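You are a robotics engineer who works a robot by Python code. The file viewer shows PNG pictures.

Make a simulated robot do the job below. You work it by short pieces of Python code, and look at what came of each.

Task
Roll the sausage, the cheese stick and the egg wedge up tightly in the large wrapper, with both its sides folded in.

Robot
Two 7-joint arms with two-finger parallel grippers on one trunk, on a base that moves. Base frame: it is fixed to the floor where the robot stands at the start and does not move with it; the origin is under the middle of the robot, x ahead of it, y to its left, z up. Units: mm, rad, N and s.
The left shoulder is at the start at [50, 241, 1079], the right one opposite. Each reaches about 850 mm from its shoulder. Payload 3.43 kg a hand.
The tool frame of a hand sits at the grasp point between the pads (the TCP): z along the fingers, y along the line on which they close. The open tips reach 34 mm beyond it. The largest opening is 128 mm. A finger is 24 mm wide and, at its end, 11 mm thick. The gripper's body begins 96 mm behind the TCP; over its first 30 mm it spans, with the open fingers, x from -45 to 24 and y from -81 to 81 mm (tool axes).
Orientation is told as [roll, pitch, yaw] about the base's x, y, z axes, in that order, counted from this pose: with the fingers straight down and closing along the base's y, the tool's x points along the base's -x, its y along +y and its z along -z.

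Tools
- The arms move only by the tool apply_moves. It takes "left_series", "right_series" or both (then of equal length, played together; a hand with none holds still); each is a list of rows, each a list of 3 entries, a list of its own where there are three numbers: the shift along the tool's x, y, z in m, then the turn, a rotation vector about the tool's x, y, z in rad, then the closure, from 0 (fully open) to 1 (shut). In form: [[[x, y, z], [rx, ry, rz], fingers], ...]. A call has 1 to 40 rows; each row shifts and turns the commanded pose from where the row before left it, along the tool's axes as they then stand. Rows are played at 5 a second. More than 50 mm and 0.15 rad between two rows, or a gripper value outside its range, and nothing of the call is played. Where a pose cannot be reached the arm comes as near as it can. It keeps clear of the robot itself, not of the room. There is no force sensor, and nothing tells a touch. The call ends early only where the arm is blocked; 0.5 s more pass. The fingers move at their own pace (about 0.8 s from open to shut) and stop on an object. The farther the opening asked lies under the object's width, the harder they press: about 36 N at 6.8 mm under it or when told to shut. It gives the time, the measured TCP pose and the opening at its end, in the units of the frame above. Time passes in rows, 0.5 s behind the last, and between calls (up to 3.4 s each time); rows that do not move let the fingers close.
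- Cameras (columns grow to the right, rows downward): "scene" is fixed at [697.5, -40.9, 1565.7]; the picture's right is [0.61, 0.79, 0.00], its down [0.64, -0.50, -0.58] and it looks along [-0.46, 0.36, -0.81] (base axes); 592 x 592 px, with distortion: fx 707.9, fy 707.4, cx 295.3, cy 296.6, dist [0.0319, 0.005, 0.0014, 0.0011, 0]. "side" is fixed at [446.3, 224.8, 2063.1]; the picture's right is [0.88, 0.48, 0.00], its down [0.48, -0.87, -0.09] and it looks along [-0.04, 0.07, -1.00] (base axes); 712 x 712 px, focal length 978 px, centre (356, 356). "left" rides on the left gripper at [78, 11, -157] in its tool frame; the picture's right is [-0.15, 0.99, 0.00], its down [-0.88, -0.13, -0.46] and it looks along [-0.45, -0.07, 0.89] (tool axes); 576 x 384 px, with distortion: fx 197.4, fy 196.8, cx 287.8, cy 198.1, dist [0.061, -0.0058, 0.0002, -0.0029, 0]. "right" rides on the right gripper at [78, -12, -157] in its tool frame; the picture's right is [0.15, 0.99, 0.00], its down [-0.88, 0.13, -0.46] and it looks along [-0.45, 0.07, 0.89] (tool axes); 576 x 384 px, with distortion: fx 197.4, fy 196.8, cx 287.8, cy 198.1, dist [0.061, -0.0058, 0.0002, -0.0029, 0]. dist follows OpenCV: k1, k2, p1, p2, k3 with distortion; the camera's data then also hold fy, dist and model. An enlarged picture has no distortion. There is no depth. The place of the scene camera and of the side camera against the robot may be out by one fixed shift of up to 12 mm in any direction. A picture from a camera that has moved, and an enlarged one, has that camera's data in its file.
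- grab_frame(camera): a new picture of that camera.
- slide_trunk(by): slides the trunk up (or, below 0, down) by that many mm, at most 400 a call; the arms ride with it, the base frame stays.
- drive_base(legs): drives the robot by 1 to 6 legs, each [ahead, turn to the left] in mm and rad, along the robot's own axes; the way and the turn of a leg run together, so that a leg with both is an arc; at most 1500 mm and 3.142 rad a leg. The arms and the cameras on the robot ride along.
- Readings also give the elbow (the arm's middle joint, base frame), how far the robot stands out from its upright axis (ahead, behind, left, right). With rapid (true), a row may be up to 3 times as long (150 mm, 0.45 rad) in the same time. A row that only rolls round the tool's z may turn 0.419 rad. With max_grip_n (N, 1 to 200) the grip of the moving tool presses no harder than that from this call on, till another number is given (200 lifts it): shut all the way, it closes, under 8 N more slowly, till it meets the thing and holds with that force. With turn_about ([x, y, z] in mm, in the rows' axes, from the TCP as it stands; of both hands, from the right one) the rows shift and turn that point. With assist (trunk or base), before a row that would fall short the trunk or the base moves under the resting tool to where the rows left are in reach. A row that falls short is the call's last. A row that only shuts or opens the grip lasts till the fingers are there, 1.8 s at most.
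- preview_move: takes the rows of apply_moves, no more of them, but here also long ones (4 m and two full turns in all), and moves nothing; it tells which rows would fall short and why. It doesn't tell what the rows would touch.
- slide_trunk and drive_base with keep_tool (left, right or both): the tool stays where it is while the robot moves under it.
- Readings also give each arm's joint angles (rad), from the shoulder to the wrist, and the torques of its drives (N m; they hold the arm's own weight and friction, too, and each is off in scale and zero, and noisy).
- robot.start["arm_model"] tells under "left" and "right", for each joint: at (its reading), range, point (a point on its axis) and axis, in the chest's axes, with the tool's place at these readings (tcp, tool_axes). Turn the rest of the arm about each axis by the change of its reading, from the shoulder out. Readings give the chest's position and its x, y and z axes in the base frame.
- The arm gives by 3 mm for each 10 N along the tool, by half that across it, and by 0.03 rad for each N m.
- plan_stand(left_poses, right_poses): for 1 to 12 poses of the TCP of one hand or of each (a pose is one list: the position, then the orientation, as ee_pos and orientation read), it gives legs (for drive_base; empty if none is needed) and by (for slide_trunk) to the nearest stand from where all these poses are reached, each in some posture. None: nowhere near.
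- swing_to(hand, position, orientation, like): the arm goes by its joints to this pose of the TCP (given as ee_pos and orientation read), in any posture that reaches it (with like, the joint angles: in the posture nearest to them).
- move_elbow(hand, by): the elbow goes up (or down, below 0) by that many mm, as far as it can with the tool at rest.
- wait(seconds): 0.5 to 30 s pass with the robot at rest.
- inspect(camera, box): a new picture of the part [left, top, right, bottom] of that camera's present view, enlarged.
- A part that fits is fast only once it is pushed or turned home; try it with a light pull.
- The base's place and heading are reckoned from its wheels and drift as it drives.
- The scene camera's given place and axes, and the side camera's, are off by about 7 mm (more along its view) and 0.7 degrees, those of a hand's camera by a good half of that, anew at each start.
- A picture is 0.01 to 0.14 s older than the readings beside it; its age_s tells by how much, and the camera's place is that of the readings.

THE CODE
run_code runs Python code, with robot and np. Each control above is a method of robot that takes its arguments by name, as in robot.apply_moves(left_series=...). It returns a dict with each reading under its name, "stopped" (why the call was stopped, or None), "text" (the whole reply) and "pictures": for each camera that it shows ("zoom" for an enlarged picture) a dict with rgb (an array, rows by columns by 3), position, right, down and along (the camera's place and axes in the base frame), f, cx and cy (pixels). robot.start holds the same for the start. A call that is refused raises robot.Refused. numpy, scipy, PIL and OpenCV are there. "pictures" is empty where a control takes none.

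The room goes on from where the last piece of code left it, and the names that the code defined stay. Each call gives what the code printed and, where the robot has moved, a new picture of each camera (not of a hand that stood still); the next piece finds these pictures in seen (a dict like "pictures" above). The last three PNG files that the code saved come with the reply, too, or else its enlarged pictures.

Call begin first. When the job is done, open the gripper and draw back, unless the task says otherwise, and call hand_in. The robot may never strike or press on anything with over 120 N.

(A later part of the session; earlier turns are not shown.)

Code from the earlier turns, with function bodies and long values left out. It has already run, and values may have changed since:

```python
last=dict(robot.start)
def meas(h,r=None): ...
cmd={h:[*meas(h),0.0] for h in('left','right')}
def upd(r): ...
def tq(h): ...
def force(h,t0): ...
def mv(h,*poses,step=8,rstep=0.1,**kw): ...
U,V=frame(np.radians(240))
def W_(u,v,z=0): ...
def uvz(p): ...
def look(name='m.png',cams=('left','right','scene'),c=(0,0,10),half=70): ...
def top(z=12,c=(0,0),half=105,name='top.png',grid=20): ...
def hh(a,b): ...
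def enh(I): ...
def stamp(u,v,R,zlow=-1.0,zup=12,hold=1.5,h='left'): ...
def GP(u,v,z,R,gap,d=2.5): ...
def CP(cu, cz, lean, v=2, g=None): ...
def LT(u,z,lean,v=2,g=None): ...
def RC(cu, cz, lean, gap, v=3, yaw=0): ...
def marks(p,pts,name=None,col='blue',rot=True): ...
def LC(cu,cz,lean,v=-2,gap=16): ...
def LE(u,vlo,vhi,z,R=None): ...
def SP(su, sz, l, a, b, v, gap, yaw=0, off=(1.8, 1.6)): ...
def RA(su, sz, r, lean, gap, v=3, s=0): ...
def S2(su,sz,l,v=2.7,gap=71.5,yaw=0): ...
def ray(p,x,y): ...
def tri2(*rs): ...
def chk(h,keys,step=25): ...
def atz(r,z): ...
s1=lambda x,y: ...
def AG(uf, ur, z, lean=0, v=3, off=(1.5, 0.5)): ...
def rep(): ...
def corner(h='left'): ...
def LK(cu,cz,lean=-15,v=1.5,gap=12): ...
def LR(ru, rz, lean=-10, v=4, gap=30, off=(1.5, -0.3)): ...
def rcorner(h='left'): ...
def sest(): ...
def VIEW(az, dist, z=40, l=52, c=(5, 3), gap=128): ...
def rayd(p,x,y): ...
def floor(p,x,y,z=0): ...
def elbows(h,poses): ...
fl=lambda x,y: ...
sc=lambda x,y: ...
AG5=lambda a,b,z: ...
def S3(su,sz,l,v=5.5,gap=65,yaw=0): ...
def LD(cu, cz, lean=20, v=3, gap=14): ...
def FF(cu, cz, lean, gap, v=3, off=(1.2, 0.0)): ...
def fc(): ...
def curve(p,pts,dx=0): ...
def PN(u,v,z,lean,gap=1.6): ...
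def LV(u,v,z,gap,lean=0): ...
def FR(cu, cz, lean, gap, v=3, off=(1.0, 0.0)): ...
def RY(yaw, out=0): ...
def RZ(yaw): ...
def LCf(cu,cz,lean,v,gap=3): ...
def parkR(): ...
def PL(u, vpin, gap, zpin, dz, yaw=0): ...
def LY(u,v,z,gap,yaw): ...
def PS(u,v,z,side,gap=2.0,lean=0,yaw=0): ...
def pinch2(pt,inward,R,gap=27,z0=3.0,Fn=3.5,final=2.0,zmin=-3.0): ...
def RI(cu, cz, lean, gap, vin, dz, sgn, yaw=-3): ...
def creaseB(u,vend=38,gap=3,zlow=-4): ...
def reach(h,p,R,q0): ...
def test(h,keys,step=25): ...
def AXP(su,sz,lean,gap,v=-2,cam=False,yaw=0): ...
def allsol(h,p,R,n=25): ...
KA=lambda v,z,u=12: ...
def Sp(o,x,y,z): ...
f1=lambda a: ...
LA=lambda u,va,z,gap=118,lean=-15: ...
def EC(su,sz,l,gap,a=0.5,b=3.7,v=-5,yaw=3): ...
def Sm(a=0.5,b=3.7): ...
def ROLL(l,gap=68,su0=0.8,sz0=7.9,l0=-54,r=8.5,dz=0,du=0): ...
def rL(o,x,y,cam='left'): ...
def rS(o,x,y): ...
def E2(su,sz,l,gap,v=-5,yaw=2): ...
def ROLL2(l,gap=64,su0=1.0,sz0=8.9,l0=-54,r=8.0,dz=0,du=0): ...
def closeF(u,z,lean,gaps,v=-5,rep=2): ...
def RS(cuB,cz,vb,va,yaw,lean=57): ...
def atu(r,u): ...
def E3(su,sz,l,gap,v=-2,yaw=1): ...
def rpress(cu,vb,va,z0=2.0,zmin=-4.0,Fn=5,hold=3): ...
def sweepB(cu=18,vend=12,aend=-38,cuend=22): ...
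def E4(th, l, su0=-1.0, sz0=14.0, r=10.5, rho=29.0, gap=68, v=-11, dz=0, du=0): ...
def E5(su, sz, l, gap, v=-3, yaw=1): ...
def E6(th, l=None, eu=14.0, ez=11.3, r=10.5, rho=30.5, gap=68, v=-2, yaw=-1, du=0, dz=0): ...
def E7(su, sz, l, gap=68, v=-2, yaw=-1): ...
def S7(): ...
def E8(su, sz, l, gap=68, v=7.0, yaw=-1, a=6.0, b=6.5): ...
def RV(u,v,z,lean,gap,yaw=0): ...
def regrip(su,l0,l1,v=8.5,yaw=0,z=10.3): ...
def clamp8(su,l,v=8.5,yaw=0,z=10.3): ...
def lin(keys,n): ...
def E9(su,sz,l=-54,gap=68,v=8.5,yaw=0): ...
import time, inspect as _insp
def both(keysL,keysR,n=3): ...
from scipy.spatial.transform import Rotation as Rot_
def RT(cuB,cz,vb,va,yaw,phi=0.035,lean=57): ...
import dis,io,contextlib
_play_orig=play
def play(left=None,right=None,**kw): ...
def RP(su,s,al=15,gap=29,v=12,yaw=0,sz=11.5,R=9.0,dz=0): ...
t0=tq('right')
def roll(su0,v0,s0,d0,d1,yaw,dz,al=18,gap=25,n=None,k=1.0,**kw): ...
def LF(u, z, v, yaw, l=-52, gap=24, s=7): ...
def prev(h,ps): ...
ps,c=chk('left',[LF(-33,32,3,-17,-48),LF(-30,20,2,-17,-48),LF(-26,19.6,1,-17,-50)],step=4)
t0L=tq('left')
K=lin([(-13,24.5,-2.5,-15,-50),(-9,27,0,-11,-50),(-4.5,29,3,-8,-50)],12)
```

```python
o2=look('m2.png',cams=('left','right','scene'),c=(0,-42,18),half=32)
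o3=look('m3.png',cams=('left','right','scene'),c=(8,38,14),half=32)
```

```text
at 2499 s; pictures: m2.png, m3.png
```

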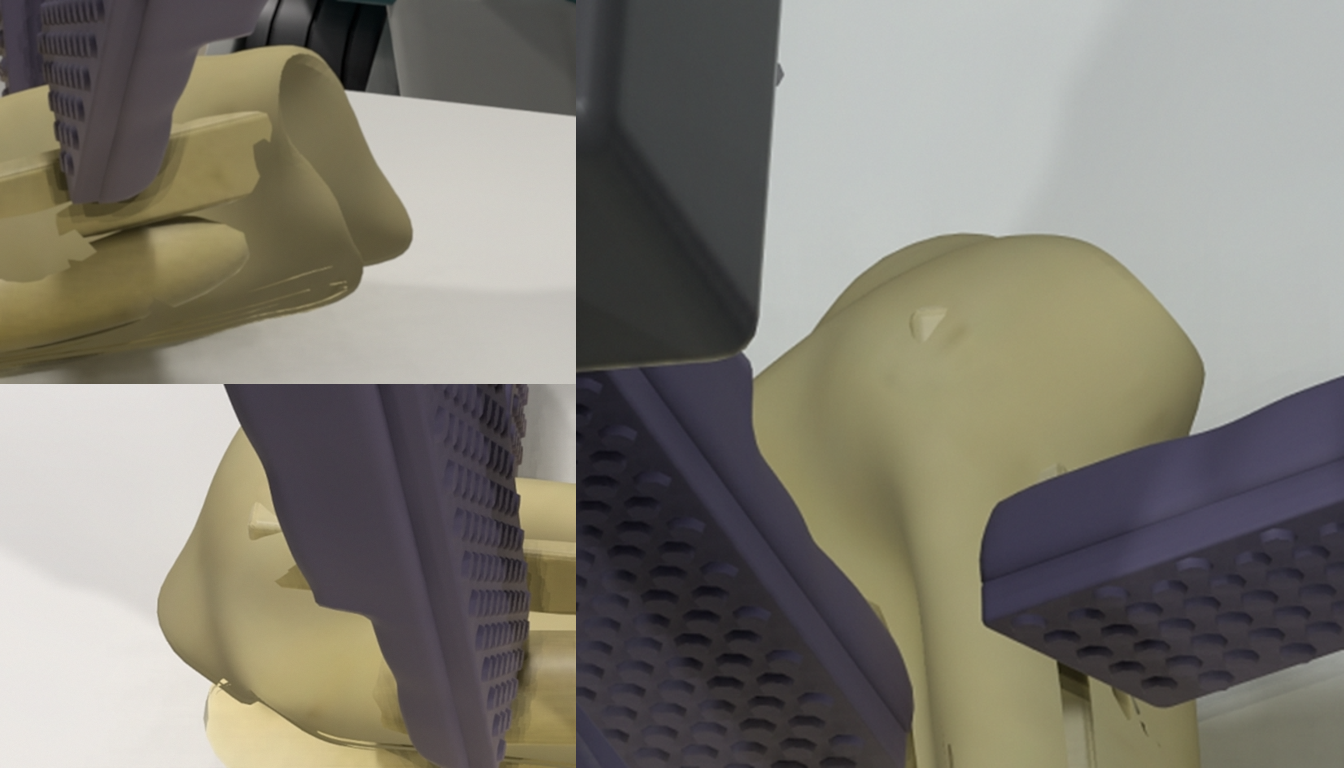

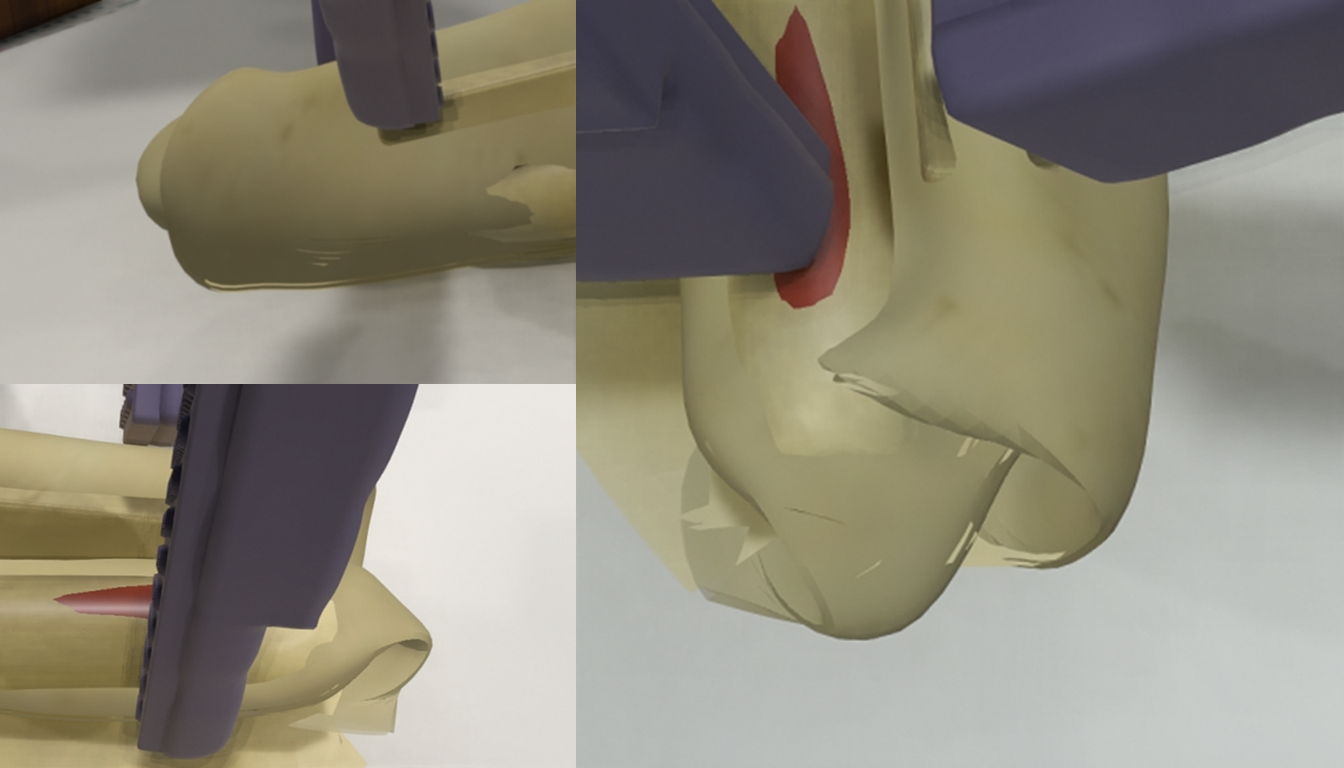

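```python
K=lin([(-4.5,29,3,-8,-50),(-7,31,3,-8,-50),(-16,36,4,-8,-50),(-30,38,6,-8,-50)],12)
play(left=[LF(*k) for k in K],quiet=True,minhh=5); upd(robot.wait(seconds=1.5))
o=look('m.png',cams=('left','right','scene'),c=(5,0,12),half=70)
top(z=15,c=(5,0),half=80,name='top.png',grid=20)
print(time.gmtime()[3:5])
```

```text
(7, 56)
at 2504 s; pictures: scene, left, side, m.png, top.png
```

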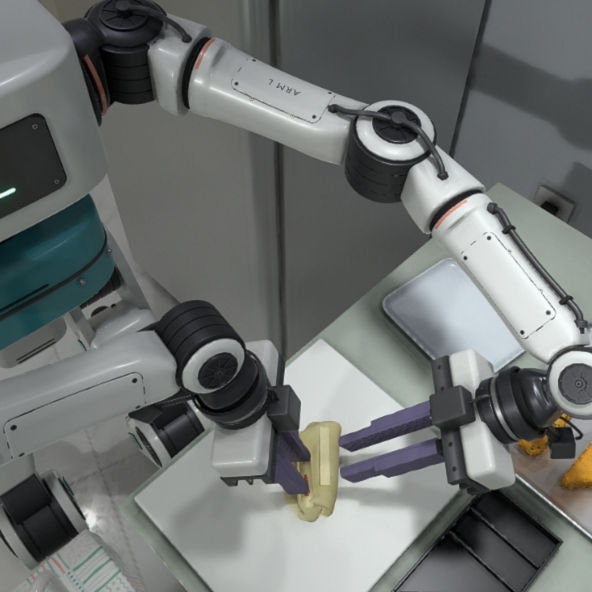

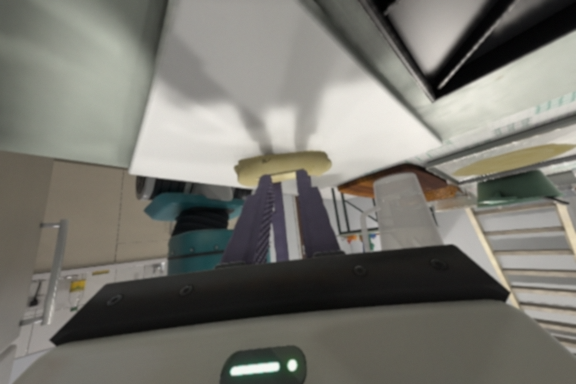

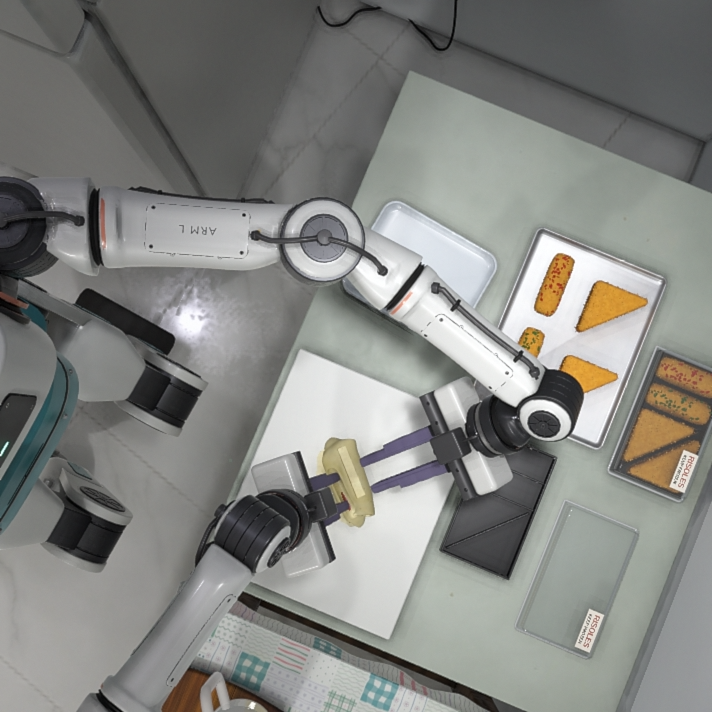

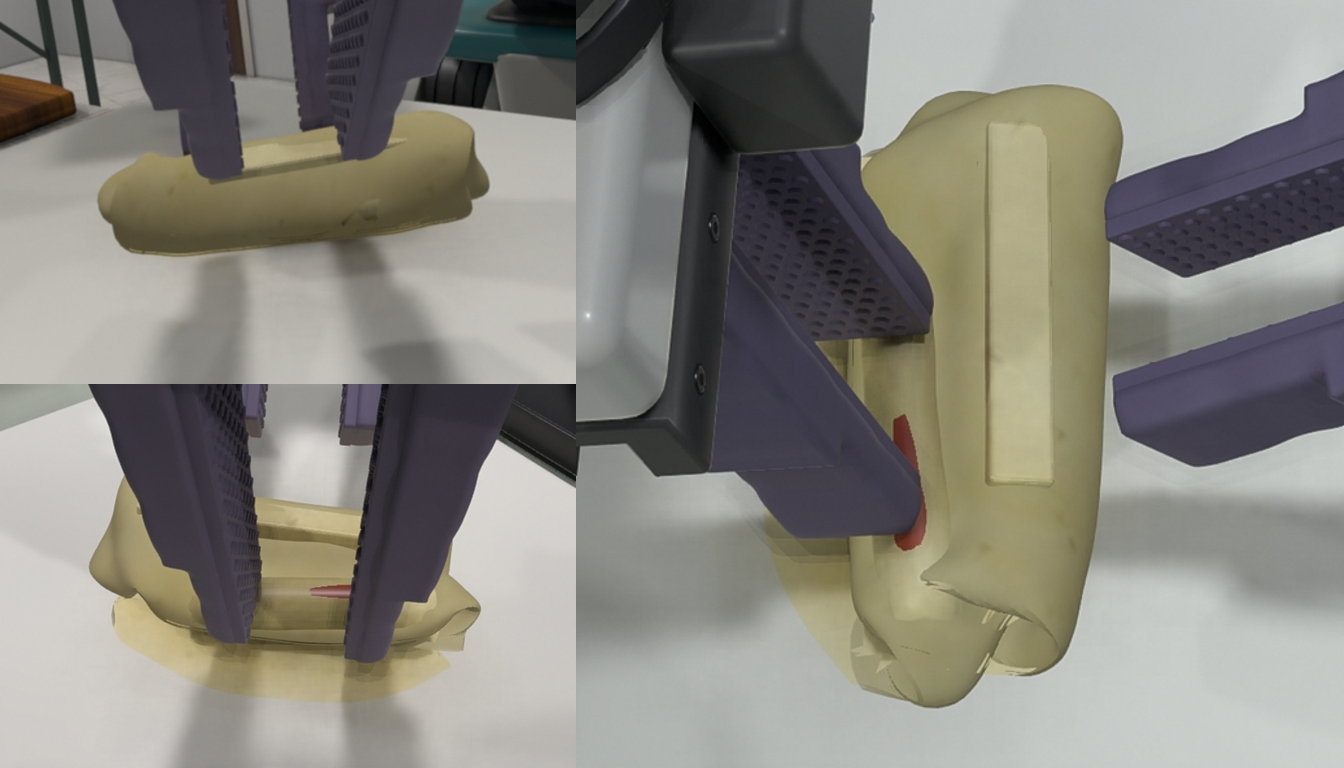

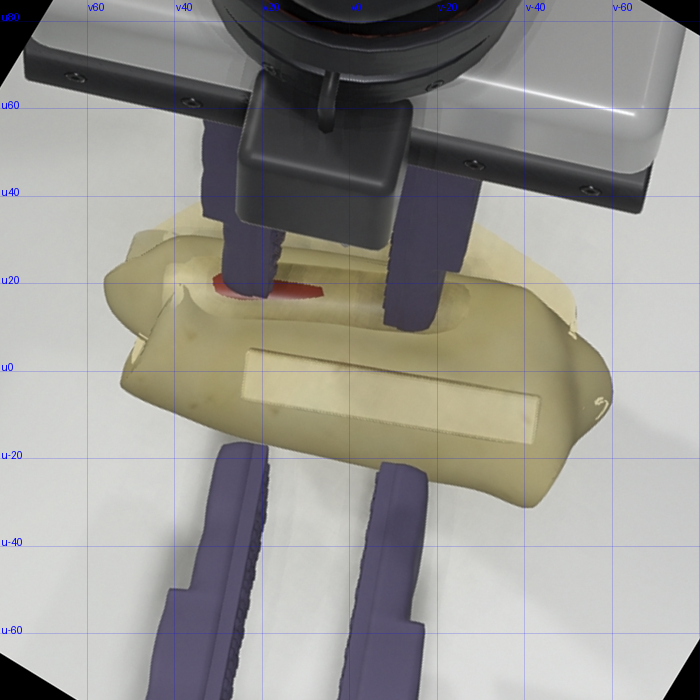

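```python
def LV(u,v,z,yaw,l,gap=100): return E8(u,z,l,gap,v,yaw,a=0,b=0)
for yawf in (50,70,84):
    keys=[LV(-45,0,60,-8,-42,60),LV(-45,-50,65,yawf/2,-42),LV(-15,-85,55,yawf,-45),LV(-12,-80,35,yawf,-50)]
    ps,c=chk('left',keys,step=20)
    print(yawf,c,len(ps),prev('left',ps))
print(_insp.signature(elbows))
```

```text
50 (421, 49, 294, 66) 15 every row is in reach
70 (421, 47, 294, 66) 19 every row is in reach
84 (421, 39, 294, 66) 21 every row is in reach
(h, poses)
at 2504 s; pictures: scene, side
```

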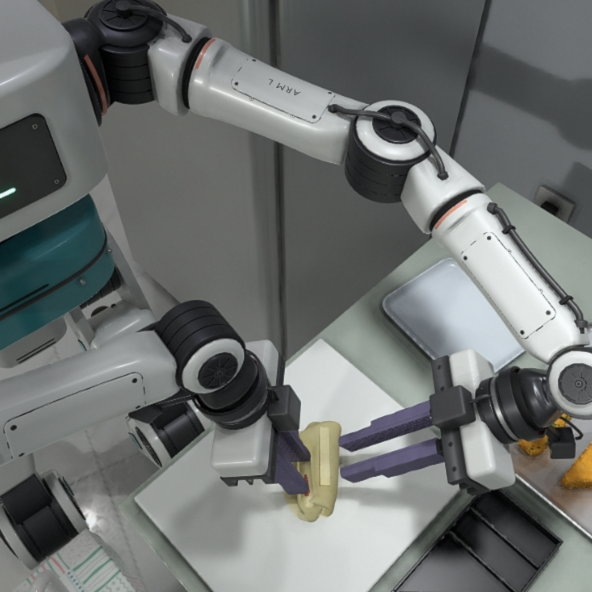

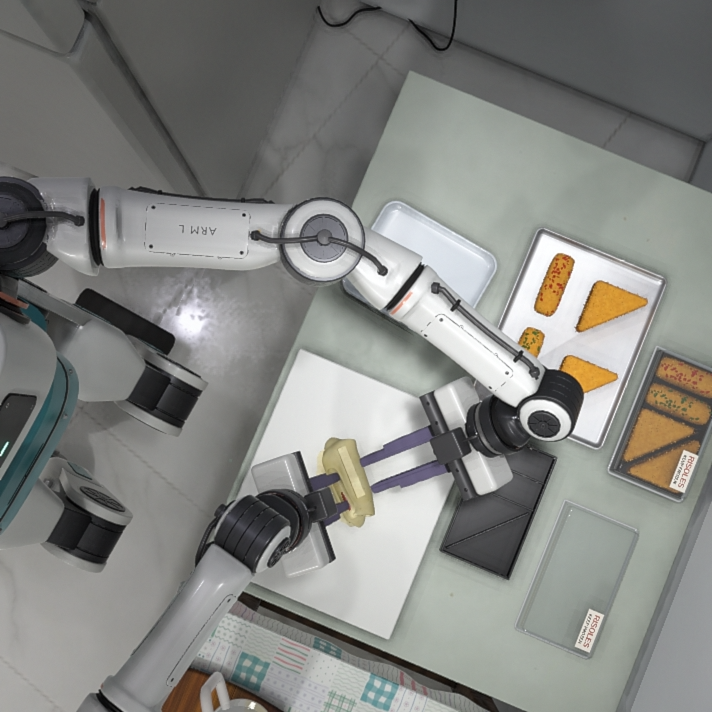

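```python
s=io.StringIO()
with contextlib.redirect_stdout(s): dis.dis(_play_orig)
print(' | '.join(l.split('(')[-1].rstrip(')') for l in s.getvalue().splitlines() if '(' in l))
for yawf in (45,60,80):
    keys=[LV(-45,0,60,-8,-42,60),LV(-45,-45,65,yawf/2,-42),LV(-22,-70,55,yawf,-45),LV(-18,-68,40,yawf,-50)]
    ps,c=chk('left',keys,step=20)
    E=elbows('left',ps); print(yawf,c); print(np.round(np.array(E)[::2]).astype(int).tolist())
print(last['left_elbow'])
```

```text
left | to L1 | elbows + NULL | 'left' | left | None | None | 2 | left | -1 | None | + | E | E | None | None | 1 | 340 | > | E | None | None | 0 | 150 | < | & | any + NULL|self | to L1 | RuntimeError + NULL | 'left elbow near the cabinet ' | str + NULL | E | None | None | 0 | min + NULL|self | + | _play4 + NULL |  | left, right | 'left', 'right' | kw
45 (421, 49, 294, 71)
[[319, 396, 1058], [297, 429, 1070], [260, 470, 1072], [221, 501, 1074], [178, 525, 1074], [133, 541, 1074], [108, 547, 1070]]
60 (421, 47, 294, 71)
[[319, 396, 1058], [297, 429, 1070], [260, 470, 1071], [221, 501, 1073], [181, 524, 1076], [144, 538, 1076], [110, 547, 1076], [80, 551, 1077]]
80 (421, 35, 294, 71)
[[319, 396, 1058], [299, 428, 1070], [264, 466, 1071], [228, 496, 1073], [191, 519, 1075], [155, 534, 1077], [123, 544, 1077], [96, 549, 1077], [75, 552, 1077], [62, 552, 1077]]
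[323.6, 382.7, 1046.4]
at 2504 s; pictures: none, as the robot has not moved
```

View /workdir/runs/start0/s.png

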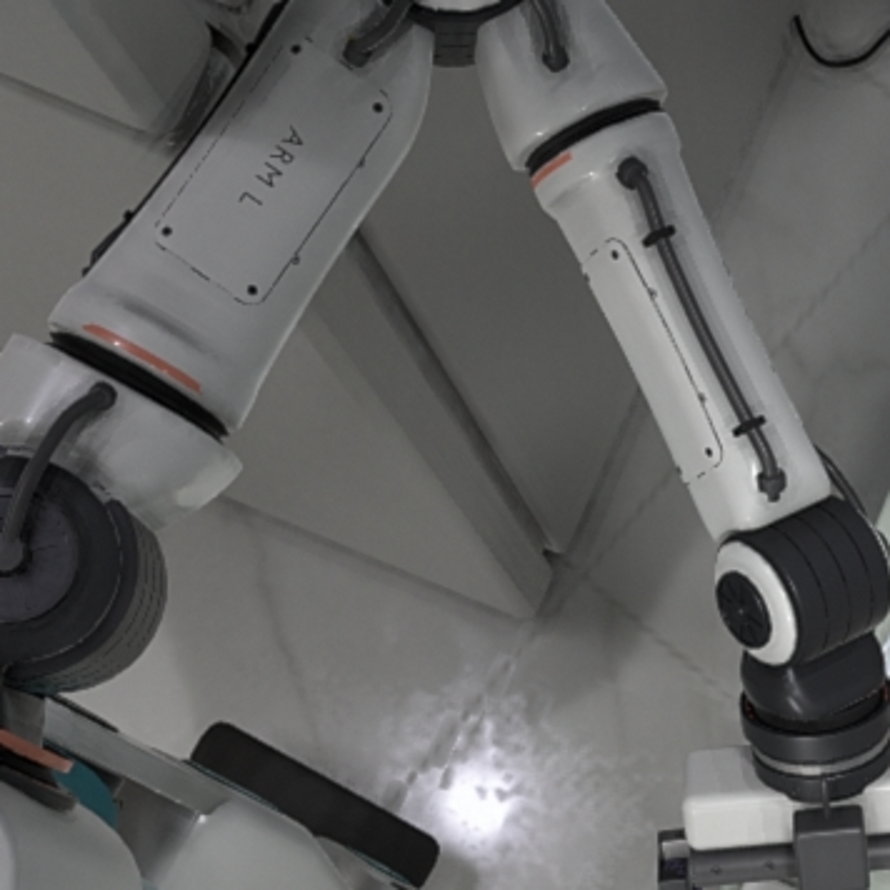

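View /workdir/runs/start0/c.png

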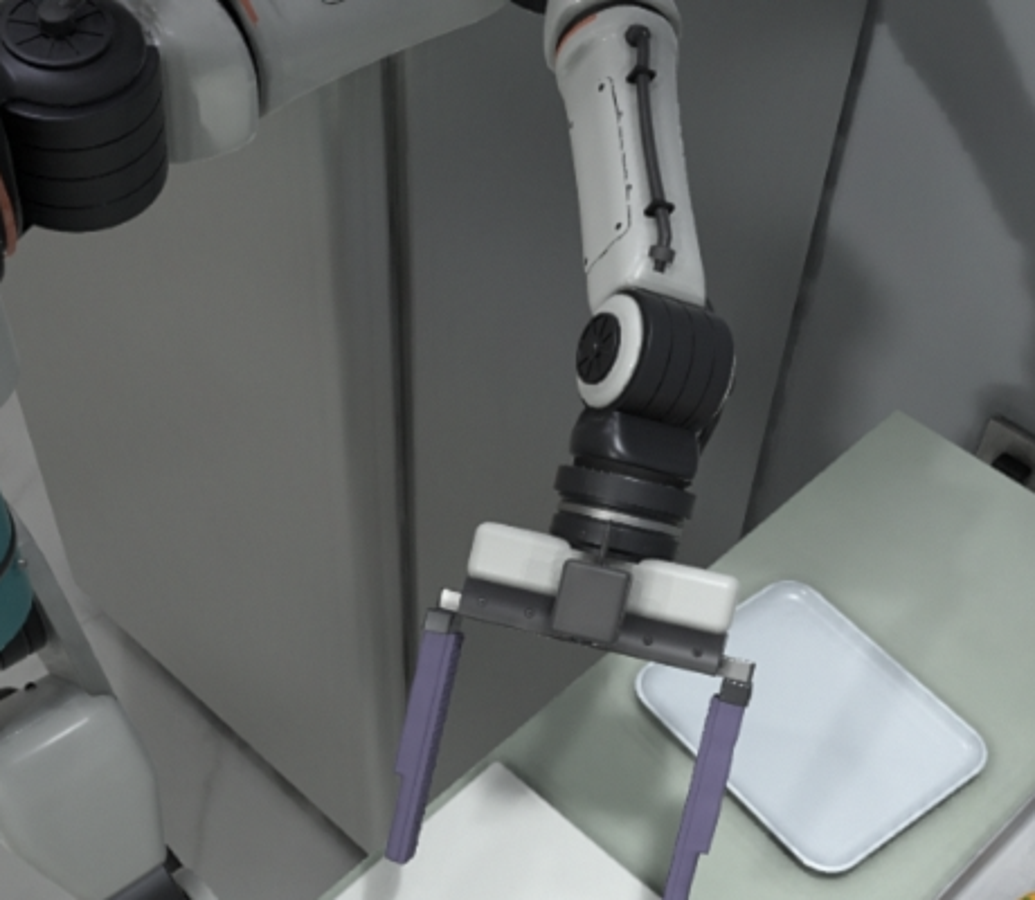

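View /workdir/runs/start0/m0.png

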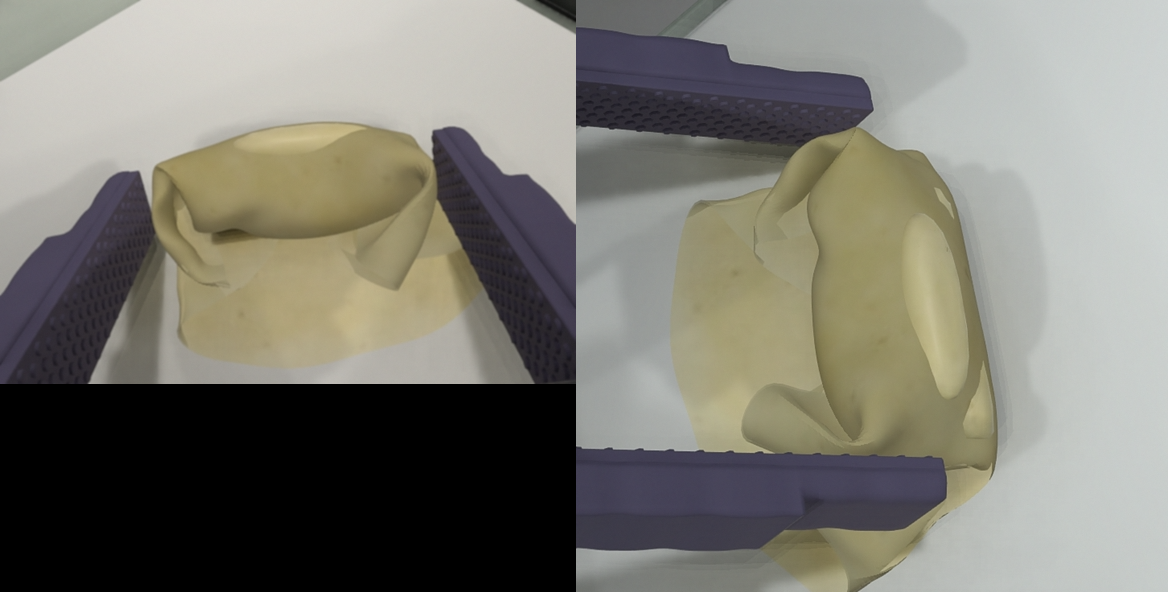

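```python
p=cmd['right']
mv('right',(p[0]+np.array([0,0,7.0]),p[1],p[2]),step=1,quiet=True); upd(robot.wait(seconds=0.5))
mv('right',(cmd['right'][0]+np.array([0,0,14.0])+8*np.array([U[0],U[1],0]),p[1],p[2]),step=4,quiet=True)
for yawf in (-45,-60,-72):
    keys=[RC(60,40,40,70,-10,-20),RC(45,35,48,100,-50,yawf*0.75),RC(15,25,52,110,-72,yawf)]
    ps,c=chk('right',keys,step=20)
    print(yawf,c,len(ps),prev('right',ps), np.round(np.array(elbows('right',ps))[-1]))
o=look('m.png',cams=('left','right','scene'),c=(5,0,12),half=70)
```

```text
-45 (74, 43, 88, 59) 11 right hand would fall short: row 11 (row 11: the arm would meet the robot's body; short by 13.0 mm and 0.07 rad; no clear posture reaches the last pose from here; it does with the base -100.0 mm ahead and 0.0 to the left; it does with the tool turned by [0.07, 0.209, 0.14] rad about the base axes; with assist the robot looks for a place from which the rows are in reach) [ 333. -112. 1075.]
-60 (60, 43, 88, 59) 13 right hand would fall short: row 12, 13 (row 12: the arm would meet the robot's body; short by 15.0 mm and 0.087 rad; no clear posture reaches the last pose from here; it does with the tool turned by [0.227, 0.367, 0.297] rad about the base axes; with assist the robot looks for a place from which the rows are in reach) [ 307. -106.  968.]
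-72 (61, 43, 88, 59) 16 right hand would fall short: row 12, 13, 14, 15, 16 (row 12: the arm would meet the robot's body; short by 6.0 mm and 0.052 rad; no clear posture reaches the last pose from here; it does with the tool turned by [0.297, 0.314, 0.297] rad about the base axes; with assist the robot looks for a place from which the rows are in reach) [ 304. -106.  963.]
at 2507 s; pictures: scene, right, side, m.png
```

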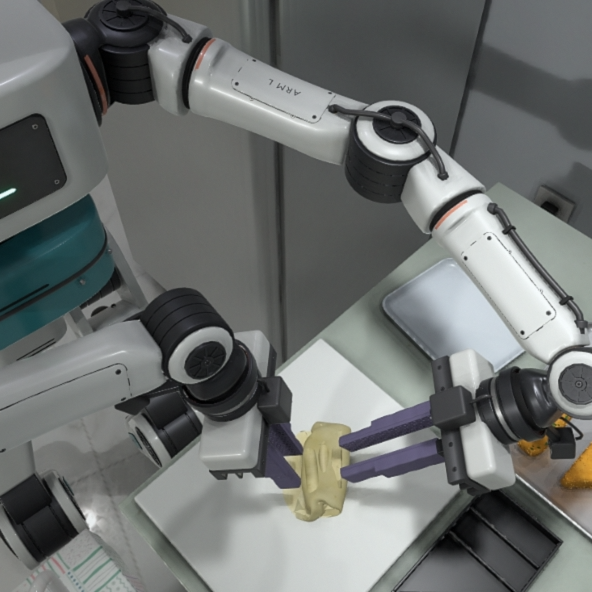

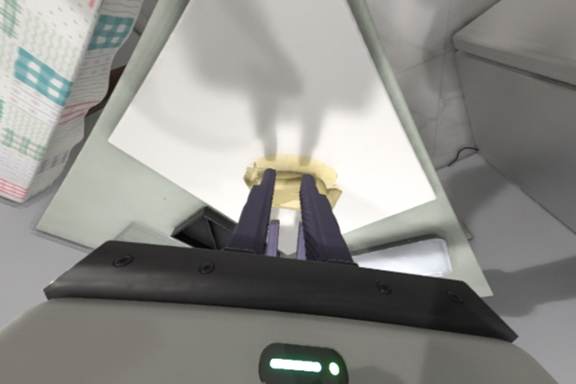

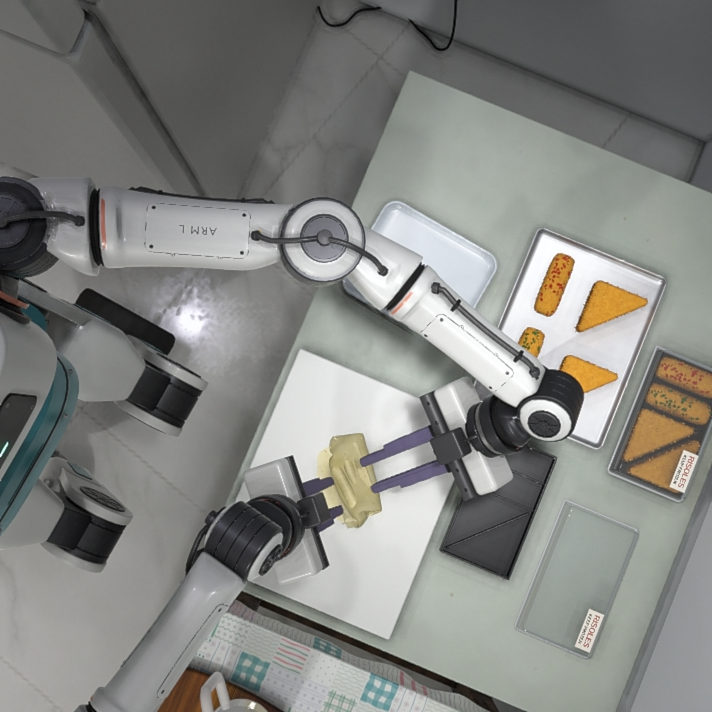

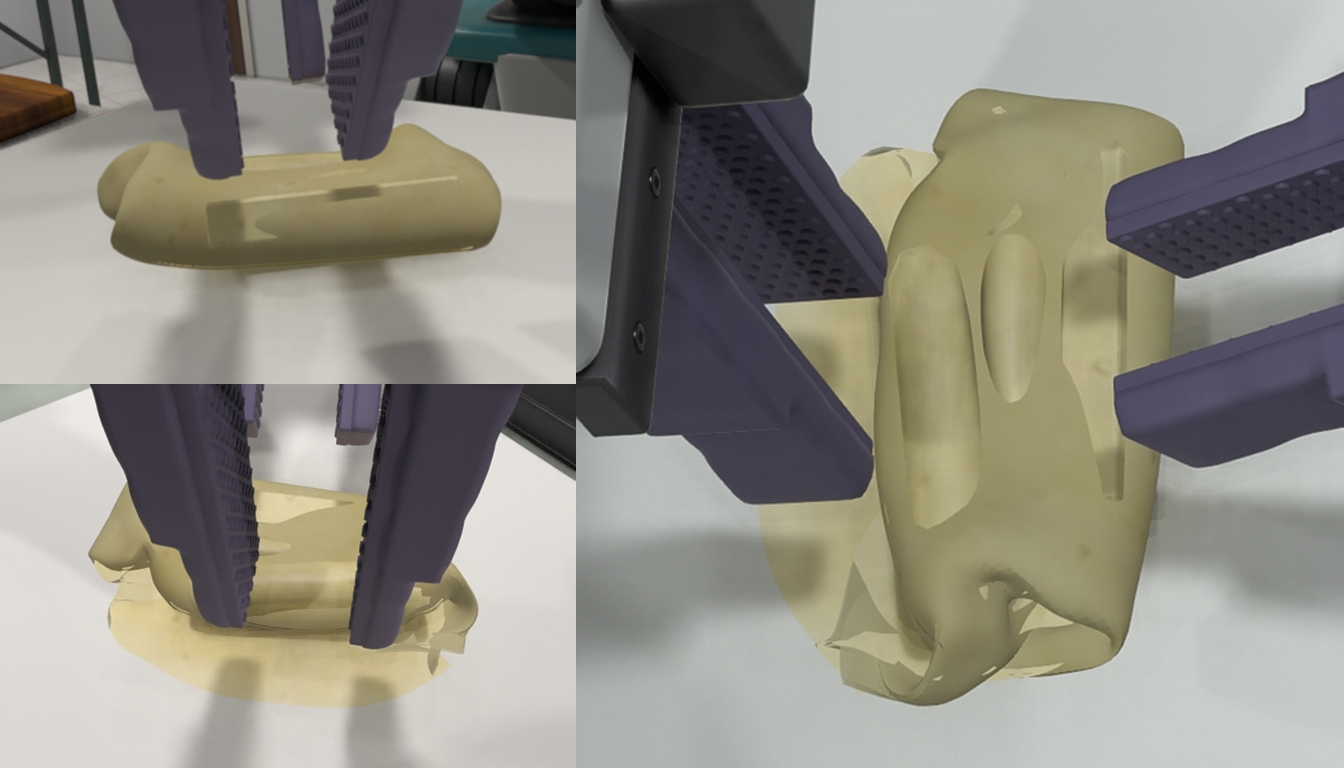

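```python
ps,c=chk('right',[RC(60,35,40,25,3,-10),RC(62,14,55,25,3,-8)],step=10); print(c)
play(right=ps,quiet=True)
mv('left',LF(-44,36,8,-8,-48),step=4,quiet=True)
o=look('m.png',cams=('left','right','scene'),c=(0,0,12),half=70)
top(z=12,c=(0,0),half=80,name='top.png',grid=20)
```

```text
(62, 45, 40, 38)
at 2510 s; pictures: scene, right, left, side, m.png, top.png
```

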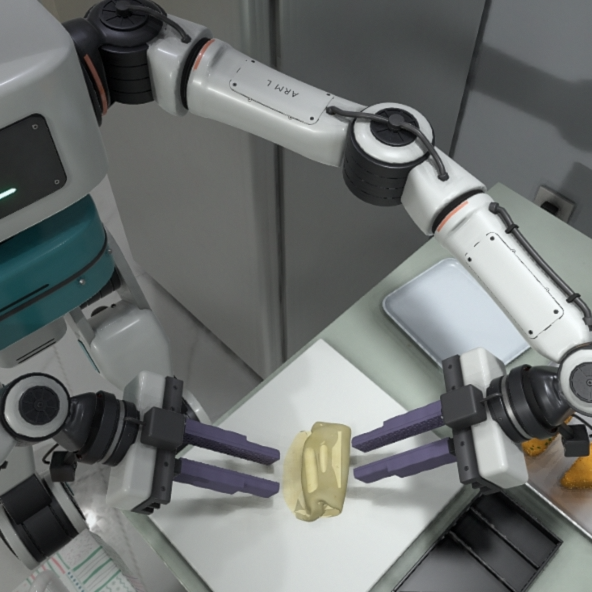

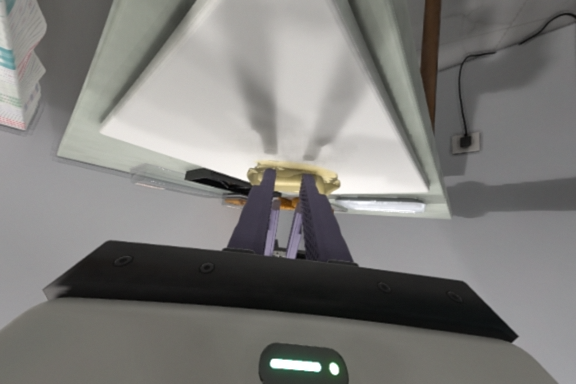

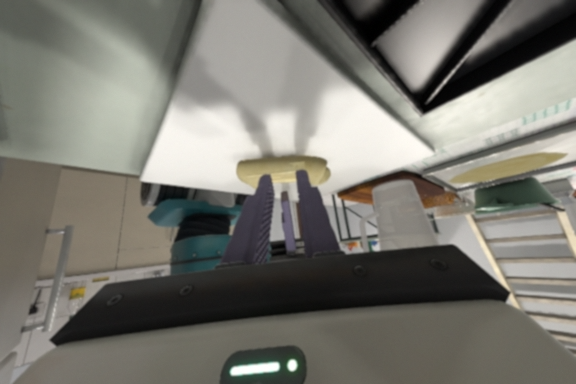

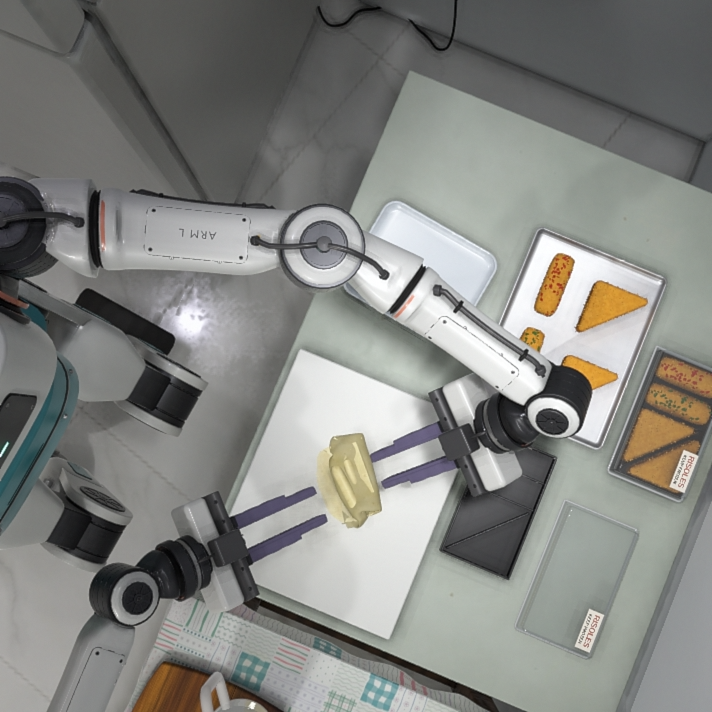

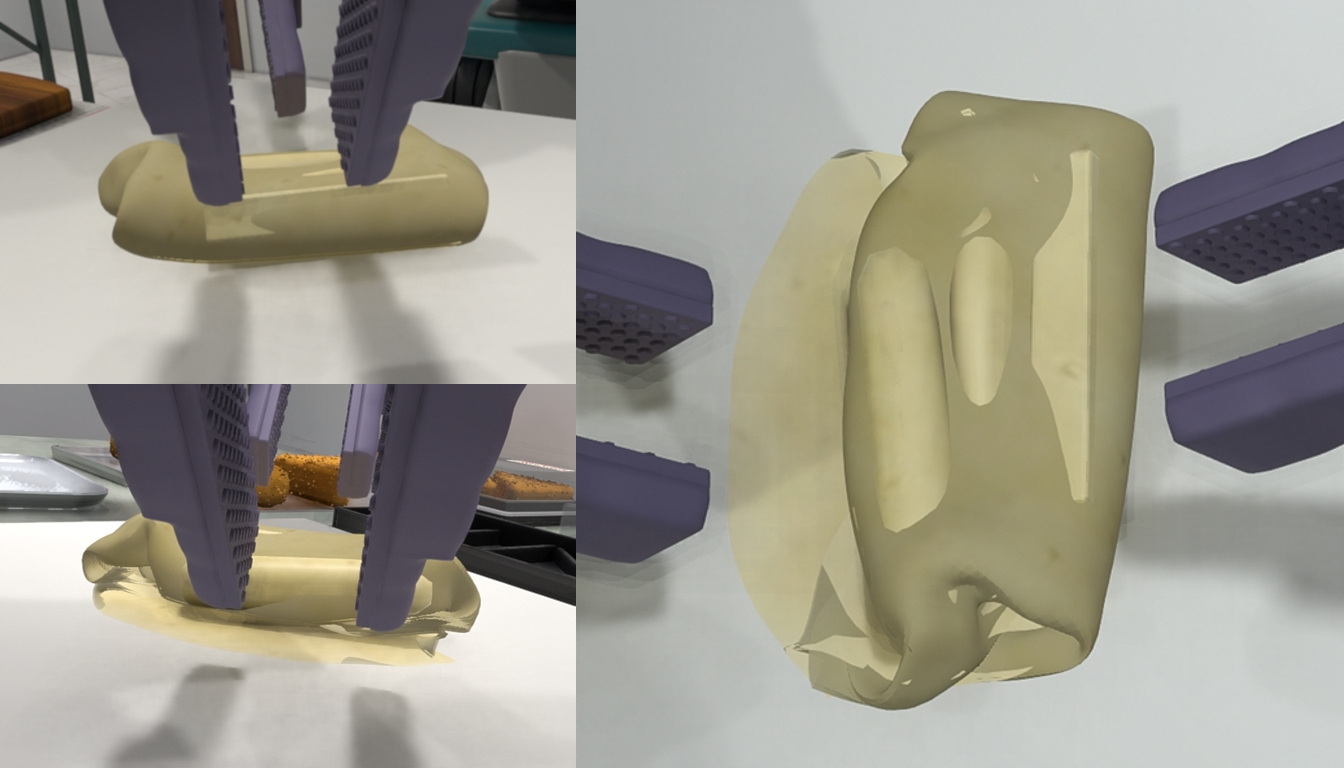

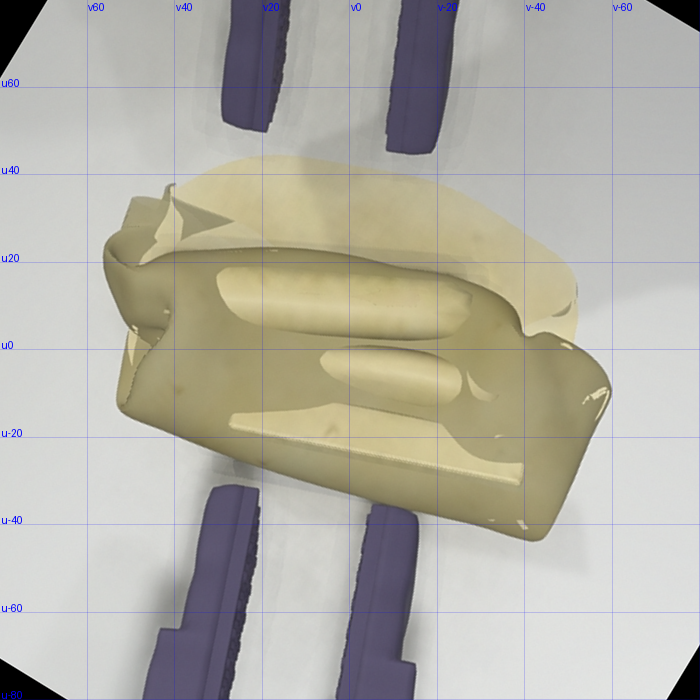

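```python
def LS(uf,v,z,gap,yaw,tilt=0):
    # inner face of the FRONT pad at (uf,v), tip at height z; closing axis along the rolling direction
    y=np.radians(yaw); d=np.array([np.cos(y),np.sin(y)])
    c=np.array([uf,v])-d*gap/2
    p,Rm,g=E8(c[0]+0.5,z+1,0,gap,c[1],90+yaw,a=0,b=0)
    if tilt:
        ax=-(U*np.sin(-y)*-1)*0+ (V*np.cos(y)-U*np.sin(y)); ax=np.array([ax[0],ax[1],0.0])
        Q=Rot_.from_rotvec(ax*np.radians(tilt)).as_matrix(); piv=W_(uf,v,z)
        p=piv+Q@(p-piv); Rm=Q@Rm
    return (p,Rm,g)
p=LS(22,0,3,70,-8); Rm=p[1]; tipc=p[0]+Rm[:,2]*34
print(np.round(uvz(tipc),1),np.round(uvz(tipc+35*Rm[:,1]),1),np.round(uvz(tipc-35*Rm[:,1]),1),'cam',np.round(uvz(p[0]+Rm@np.array([78,11,-157])),1))
pt=LS(22,0,3,70,-8,10); print('tilt +10: z axis in uv',np.round([pt[1][:2,2]@U[:2],pt[1][:2,2]@V[:2]],2))
for cu in (34,45,55):
    r=RT(cu,-3,18,-18,-8,0.0)
    print(cu,round(float(hh(p,r)),1),round(float(hh(LS(22,0,40,70,-8),r)),1),chk('right',[r],step=15)[1])
keys=[LV(-40,0,60,-8,-30,60),LV(-20,0,65,35,-10,70),LS(24,0,50,70,-8),LS(24,0,3,70,-8)]
ps,c=chk('left',keys,step=15); print(c,len(ps),prev('left',ps)); print(np.round(np.array(elbows('left',ps))[::3]).astype(int).tolist())
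```

```text
[-12.7   4.9   3. ] [-47.3   9.7   3. ] [22. -0.  3.] cam [-34.4 -70.8 194. ]
tilt +10: z axis in uv [-0.17  0.02]
34 4.7 11.4 (49, 58, 46, 14)
45 4.2 17.3 (56, 68, 46, 14)
55 6.2 22.3 (60, 77, 44, 14)
(243, 5, 178, 97) 26 every row is in reach
[[318, 397, 1059], [301, 426, 1090], [282, 447, 1102], [273, 456, 1116], [273, 453, 1130], [280, 443, 1137], [290, 429, 1144], [300, 413, 1149], [304, 412, 1134]]
at 2510 s; pictures: scene, side
```

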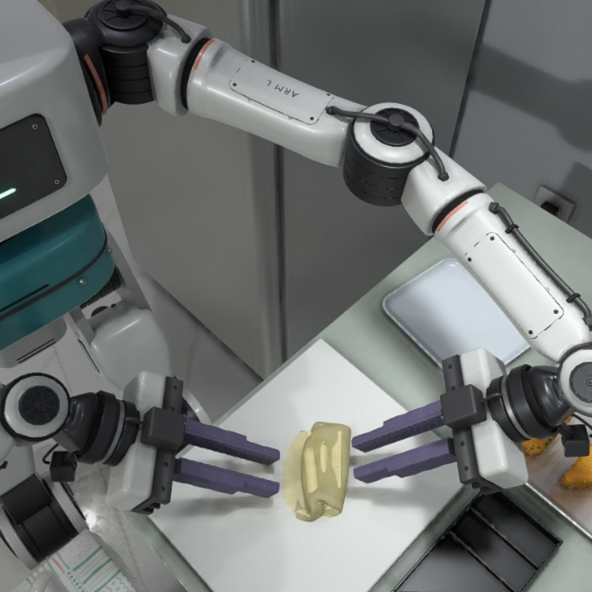

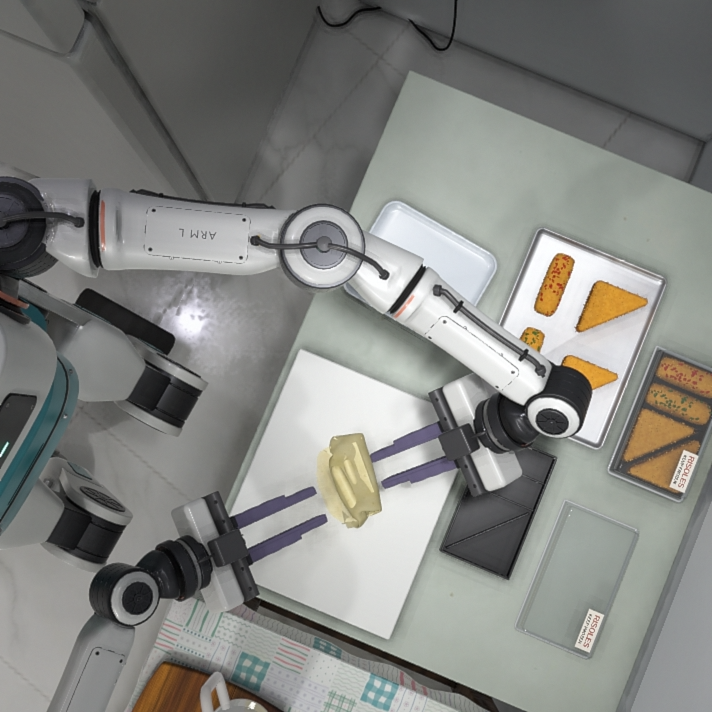

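```python
mv('right',RT(70,12,20,-20,-8,0.0),step=5,quiet=True)
keys=[LV(-40,0,60,-8,-30,60),LV(-20,0,65,35,-10,70),LS(24,-2,50,72,-8),LS(24,-2,26,72,-8)]
ps,c=chk('left',keys,step=12); print(c)
play(left=ps,quiet=True,minhh=5); upd(robot.wait(seconds=0.6))
def LSm():
    p,Rm=meas('left'); g=last['left_finger_gap']; t=p+Rm[:,2]*34
    a,b=uvz(t+g/2*Rm[:,1]),uvz(t-g/2*Rm[:,1])
    if a[0]<b[0]: a,b=b,a
    print('front pad',np.round(a,1),'rear pad',np.round(b,1),'gap',g)
LSm()
o=look('m.png',cams=('left','right','scene'),c=(0,0,12),half=70)
```

```text
(253, 18, 180, 97)
front pad [24.8 -0.9 27.6] rear pad [-50.4   9.1  28.2] gap 75.8
at 2517 s; pictures: scene, right, left, side, m.png
```

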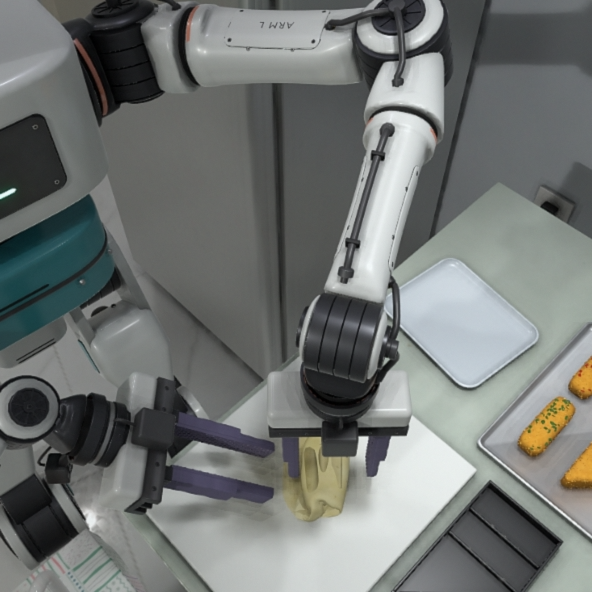

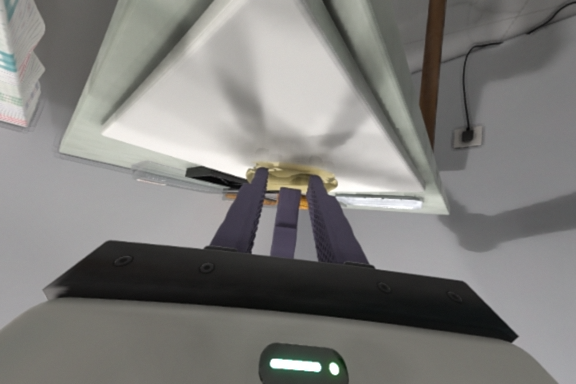

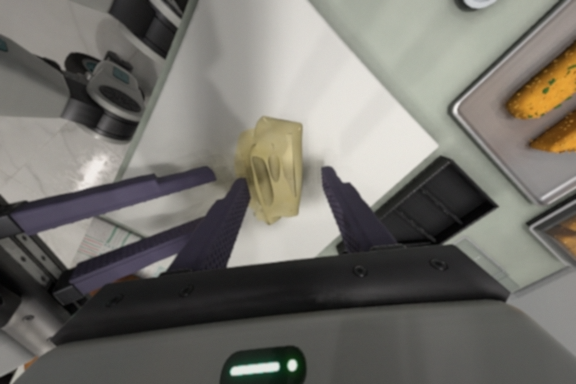

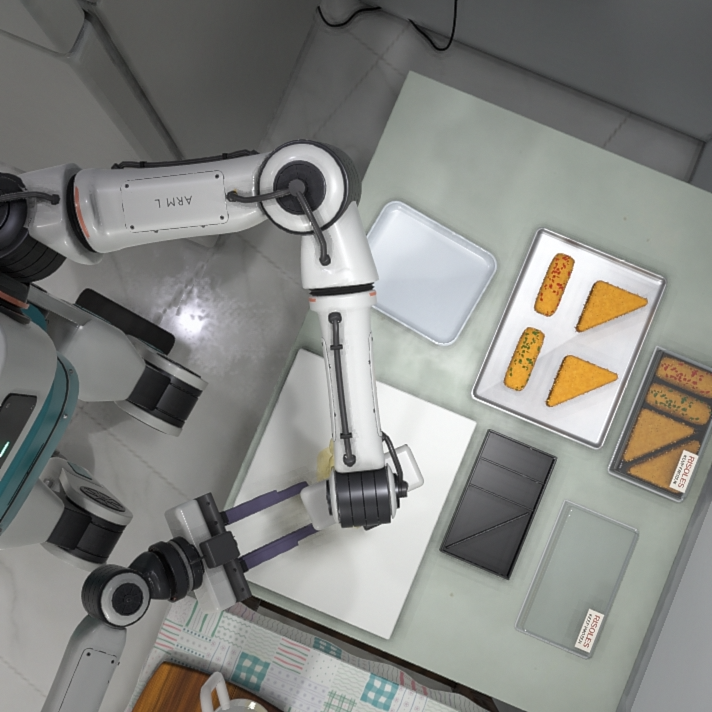

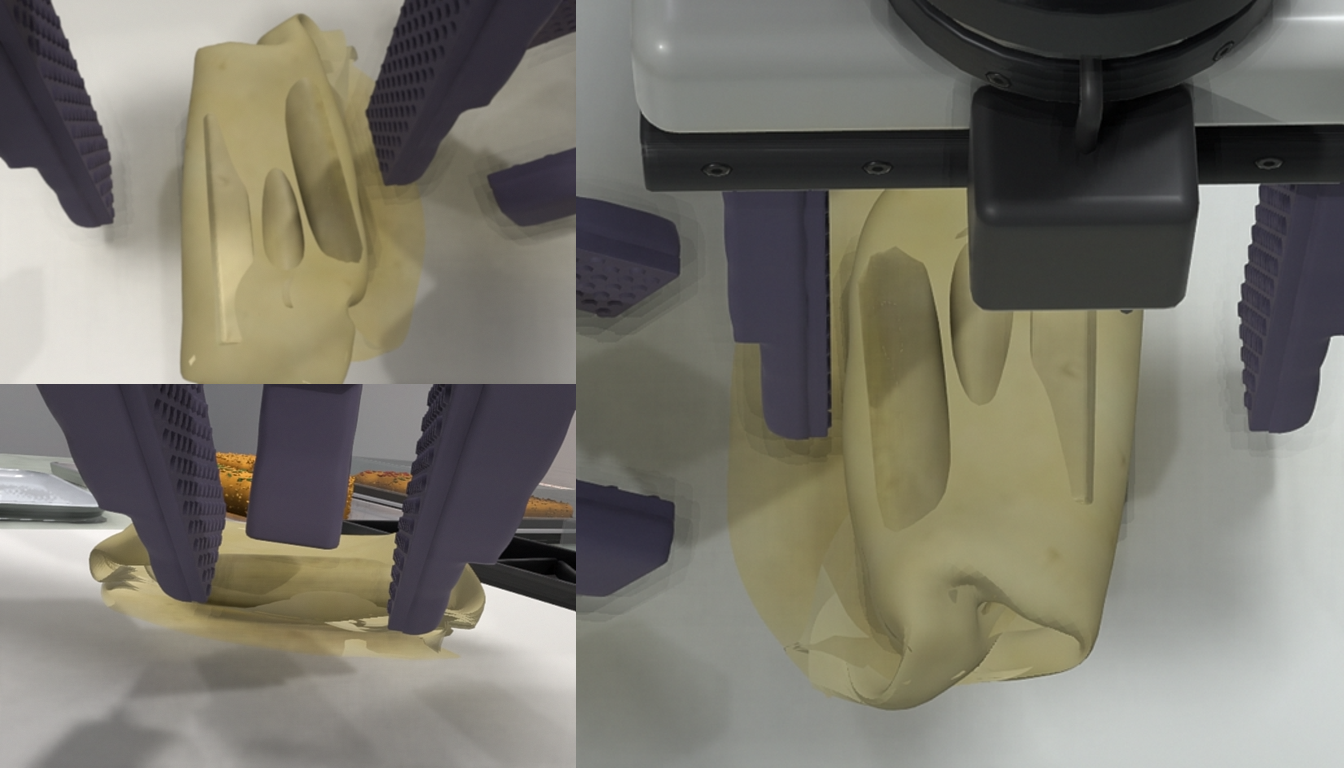

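```python
mv('left',LS(24,-2,8,72,-8),step=3,quiet=True); upd(robot.wait(seconds=0.5)); LSm()
mv('left',LS(23,-2,2.5,72,-8),step=1.5,quiet=True); upd(robot.wait(seconds=0.5)); LSm()
mv('left',LS(19.5,-1.5,2.5,72,-8),step=1,quiet=True); upd(robot.wait(seconds=0.5)); LSm()
o=look('m.png',cams=('left','right','scene'),c=(0,0,10),half=70)
```

```text
front pad [23.5 -0.1  9.7] rear pad [-49.1   9.5  10.3] gap 73.2
front pad [23.4  0.4  4.9] rear pad [-49.1  10.2   5.5] gap 73.2
front pad [19.5  0.9  5.2] rear pad [-52.8  10.6   5.8] gap 72.9
at 2524 s; pictures: scene, left, side, m.png
```

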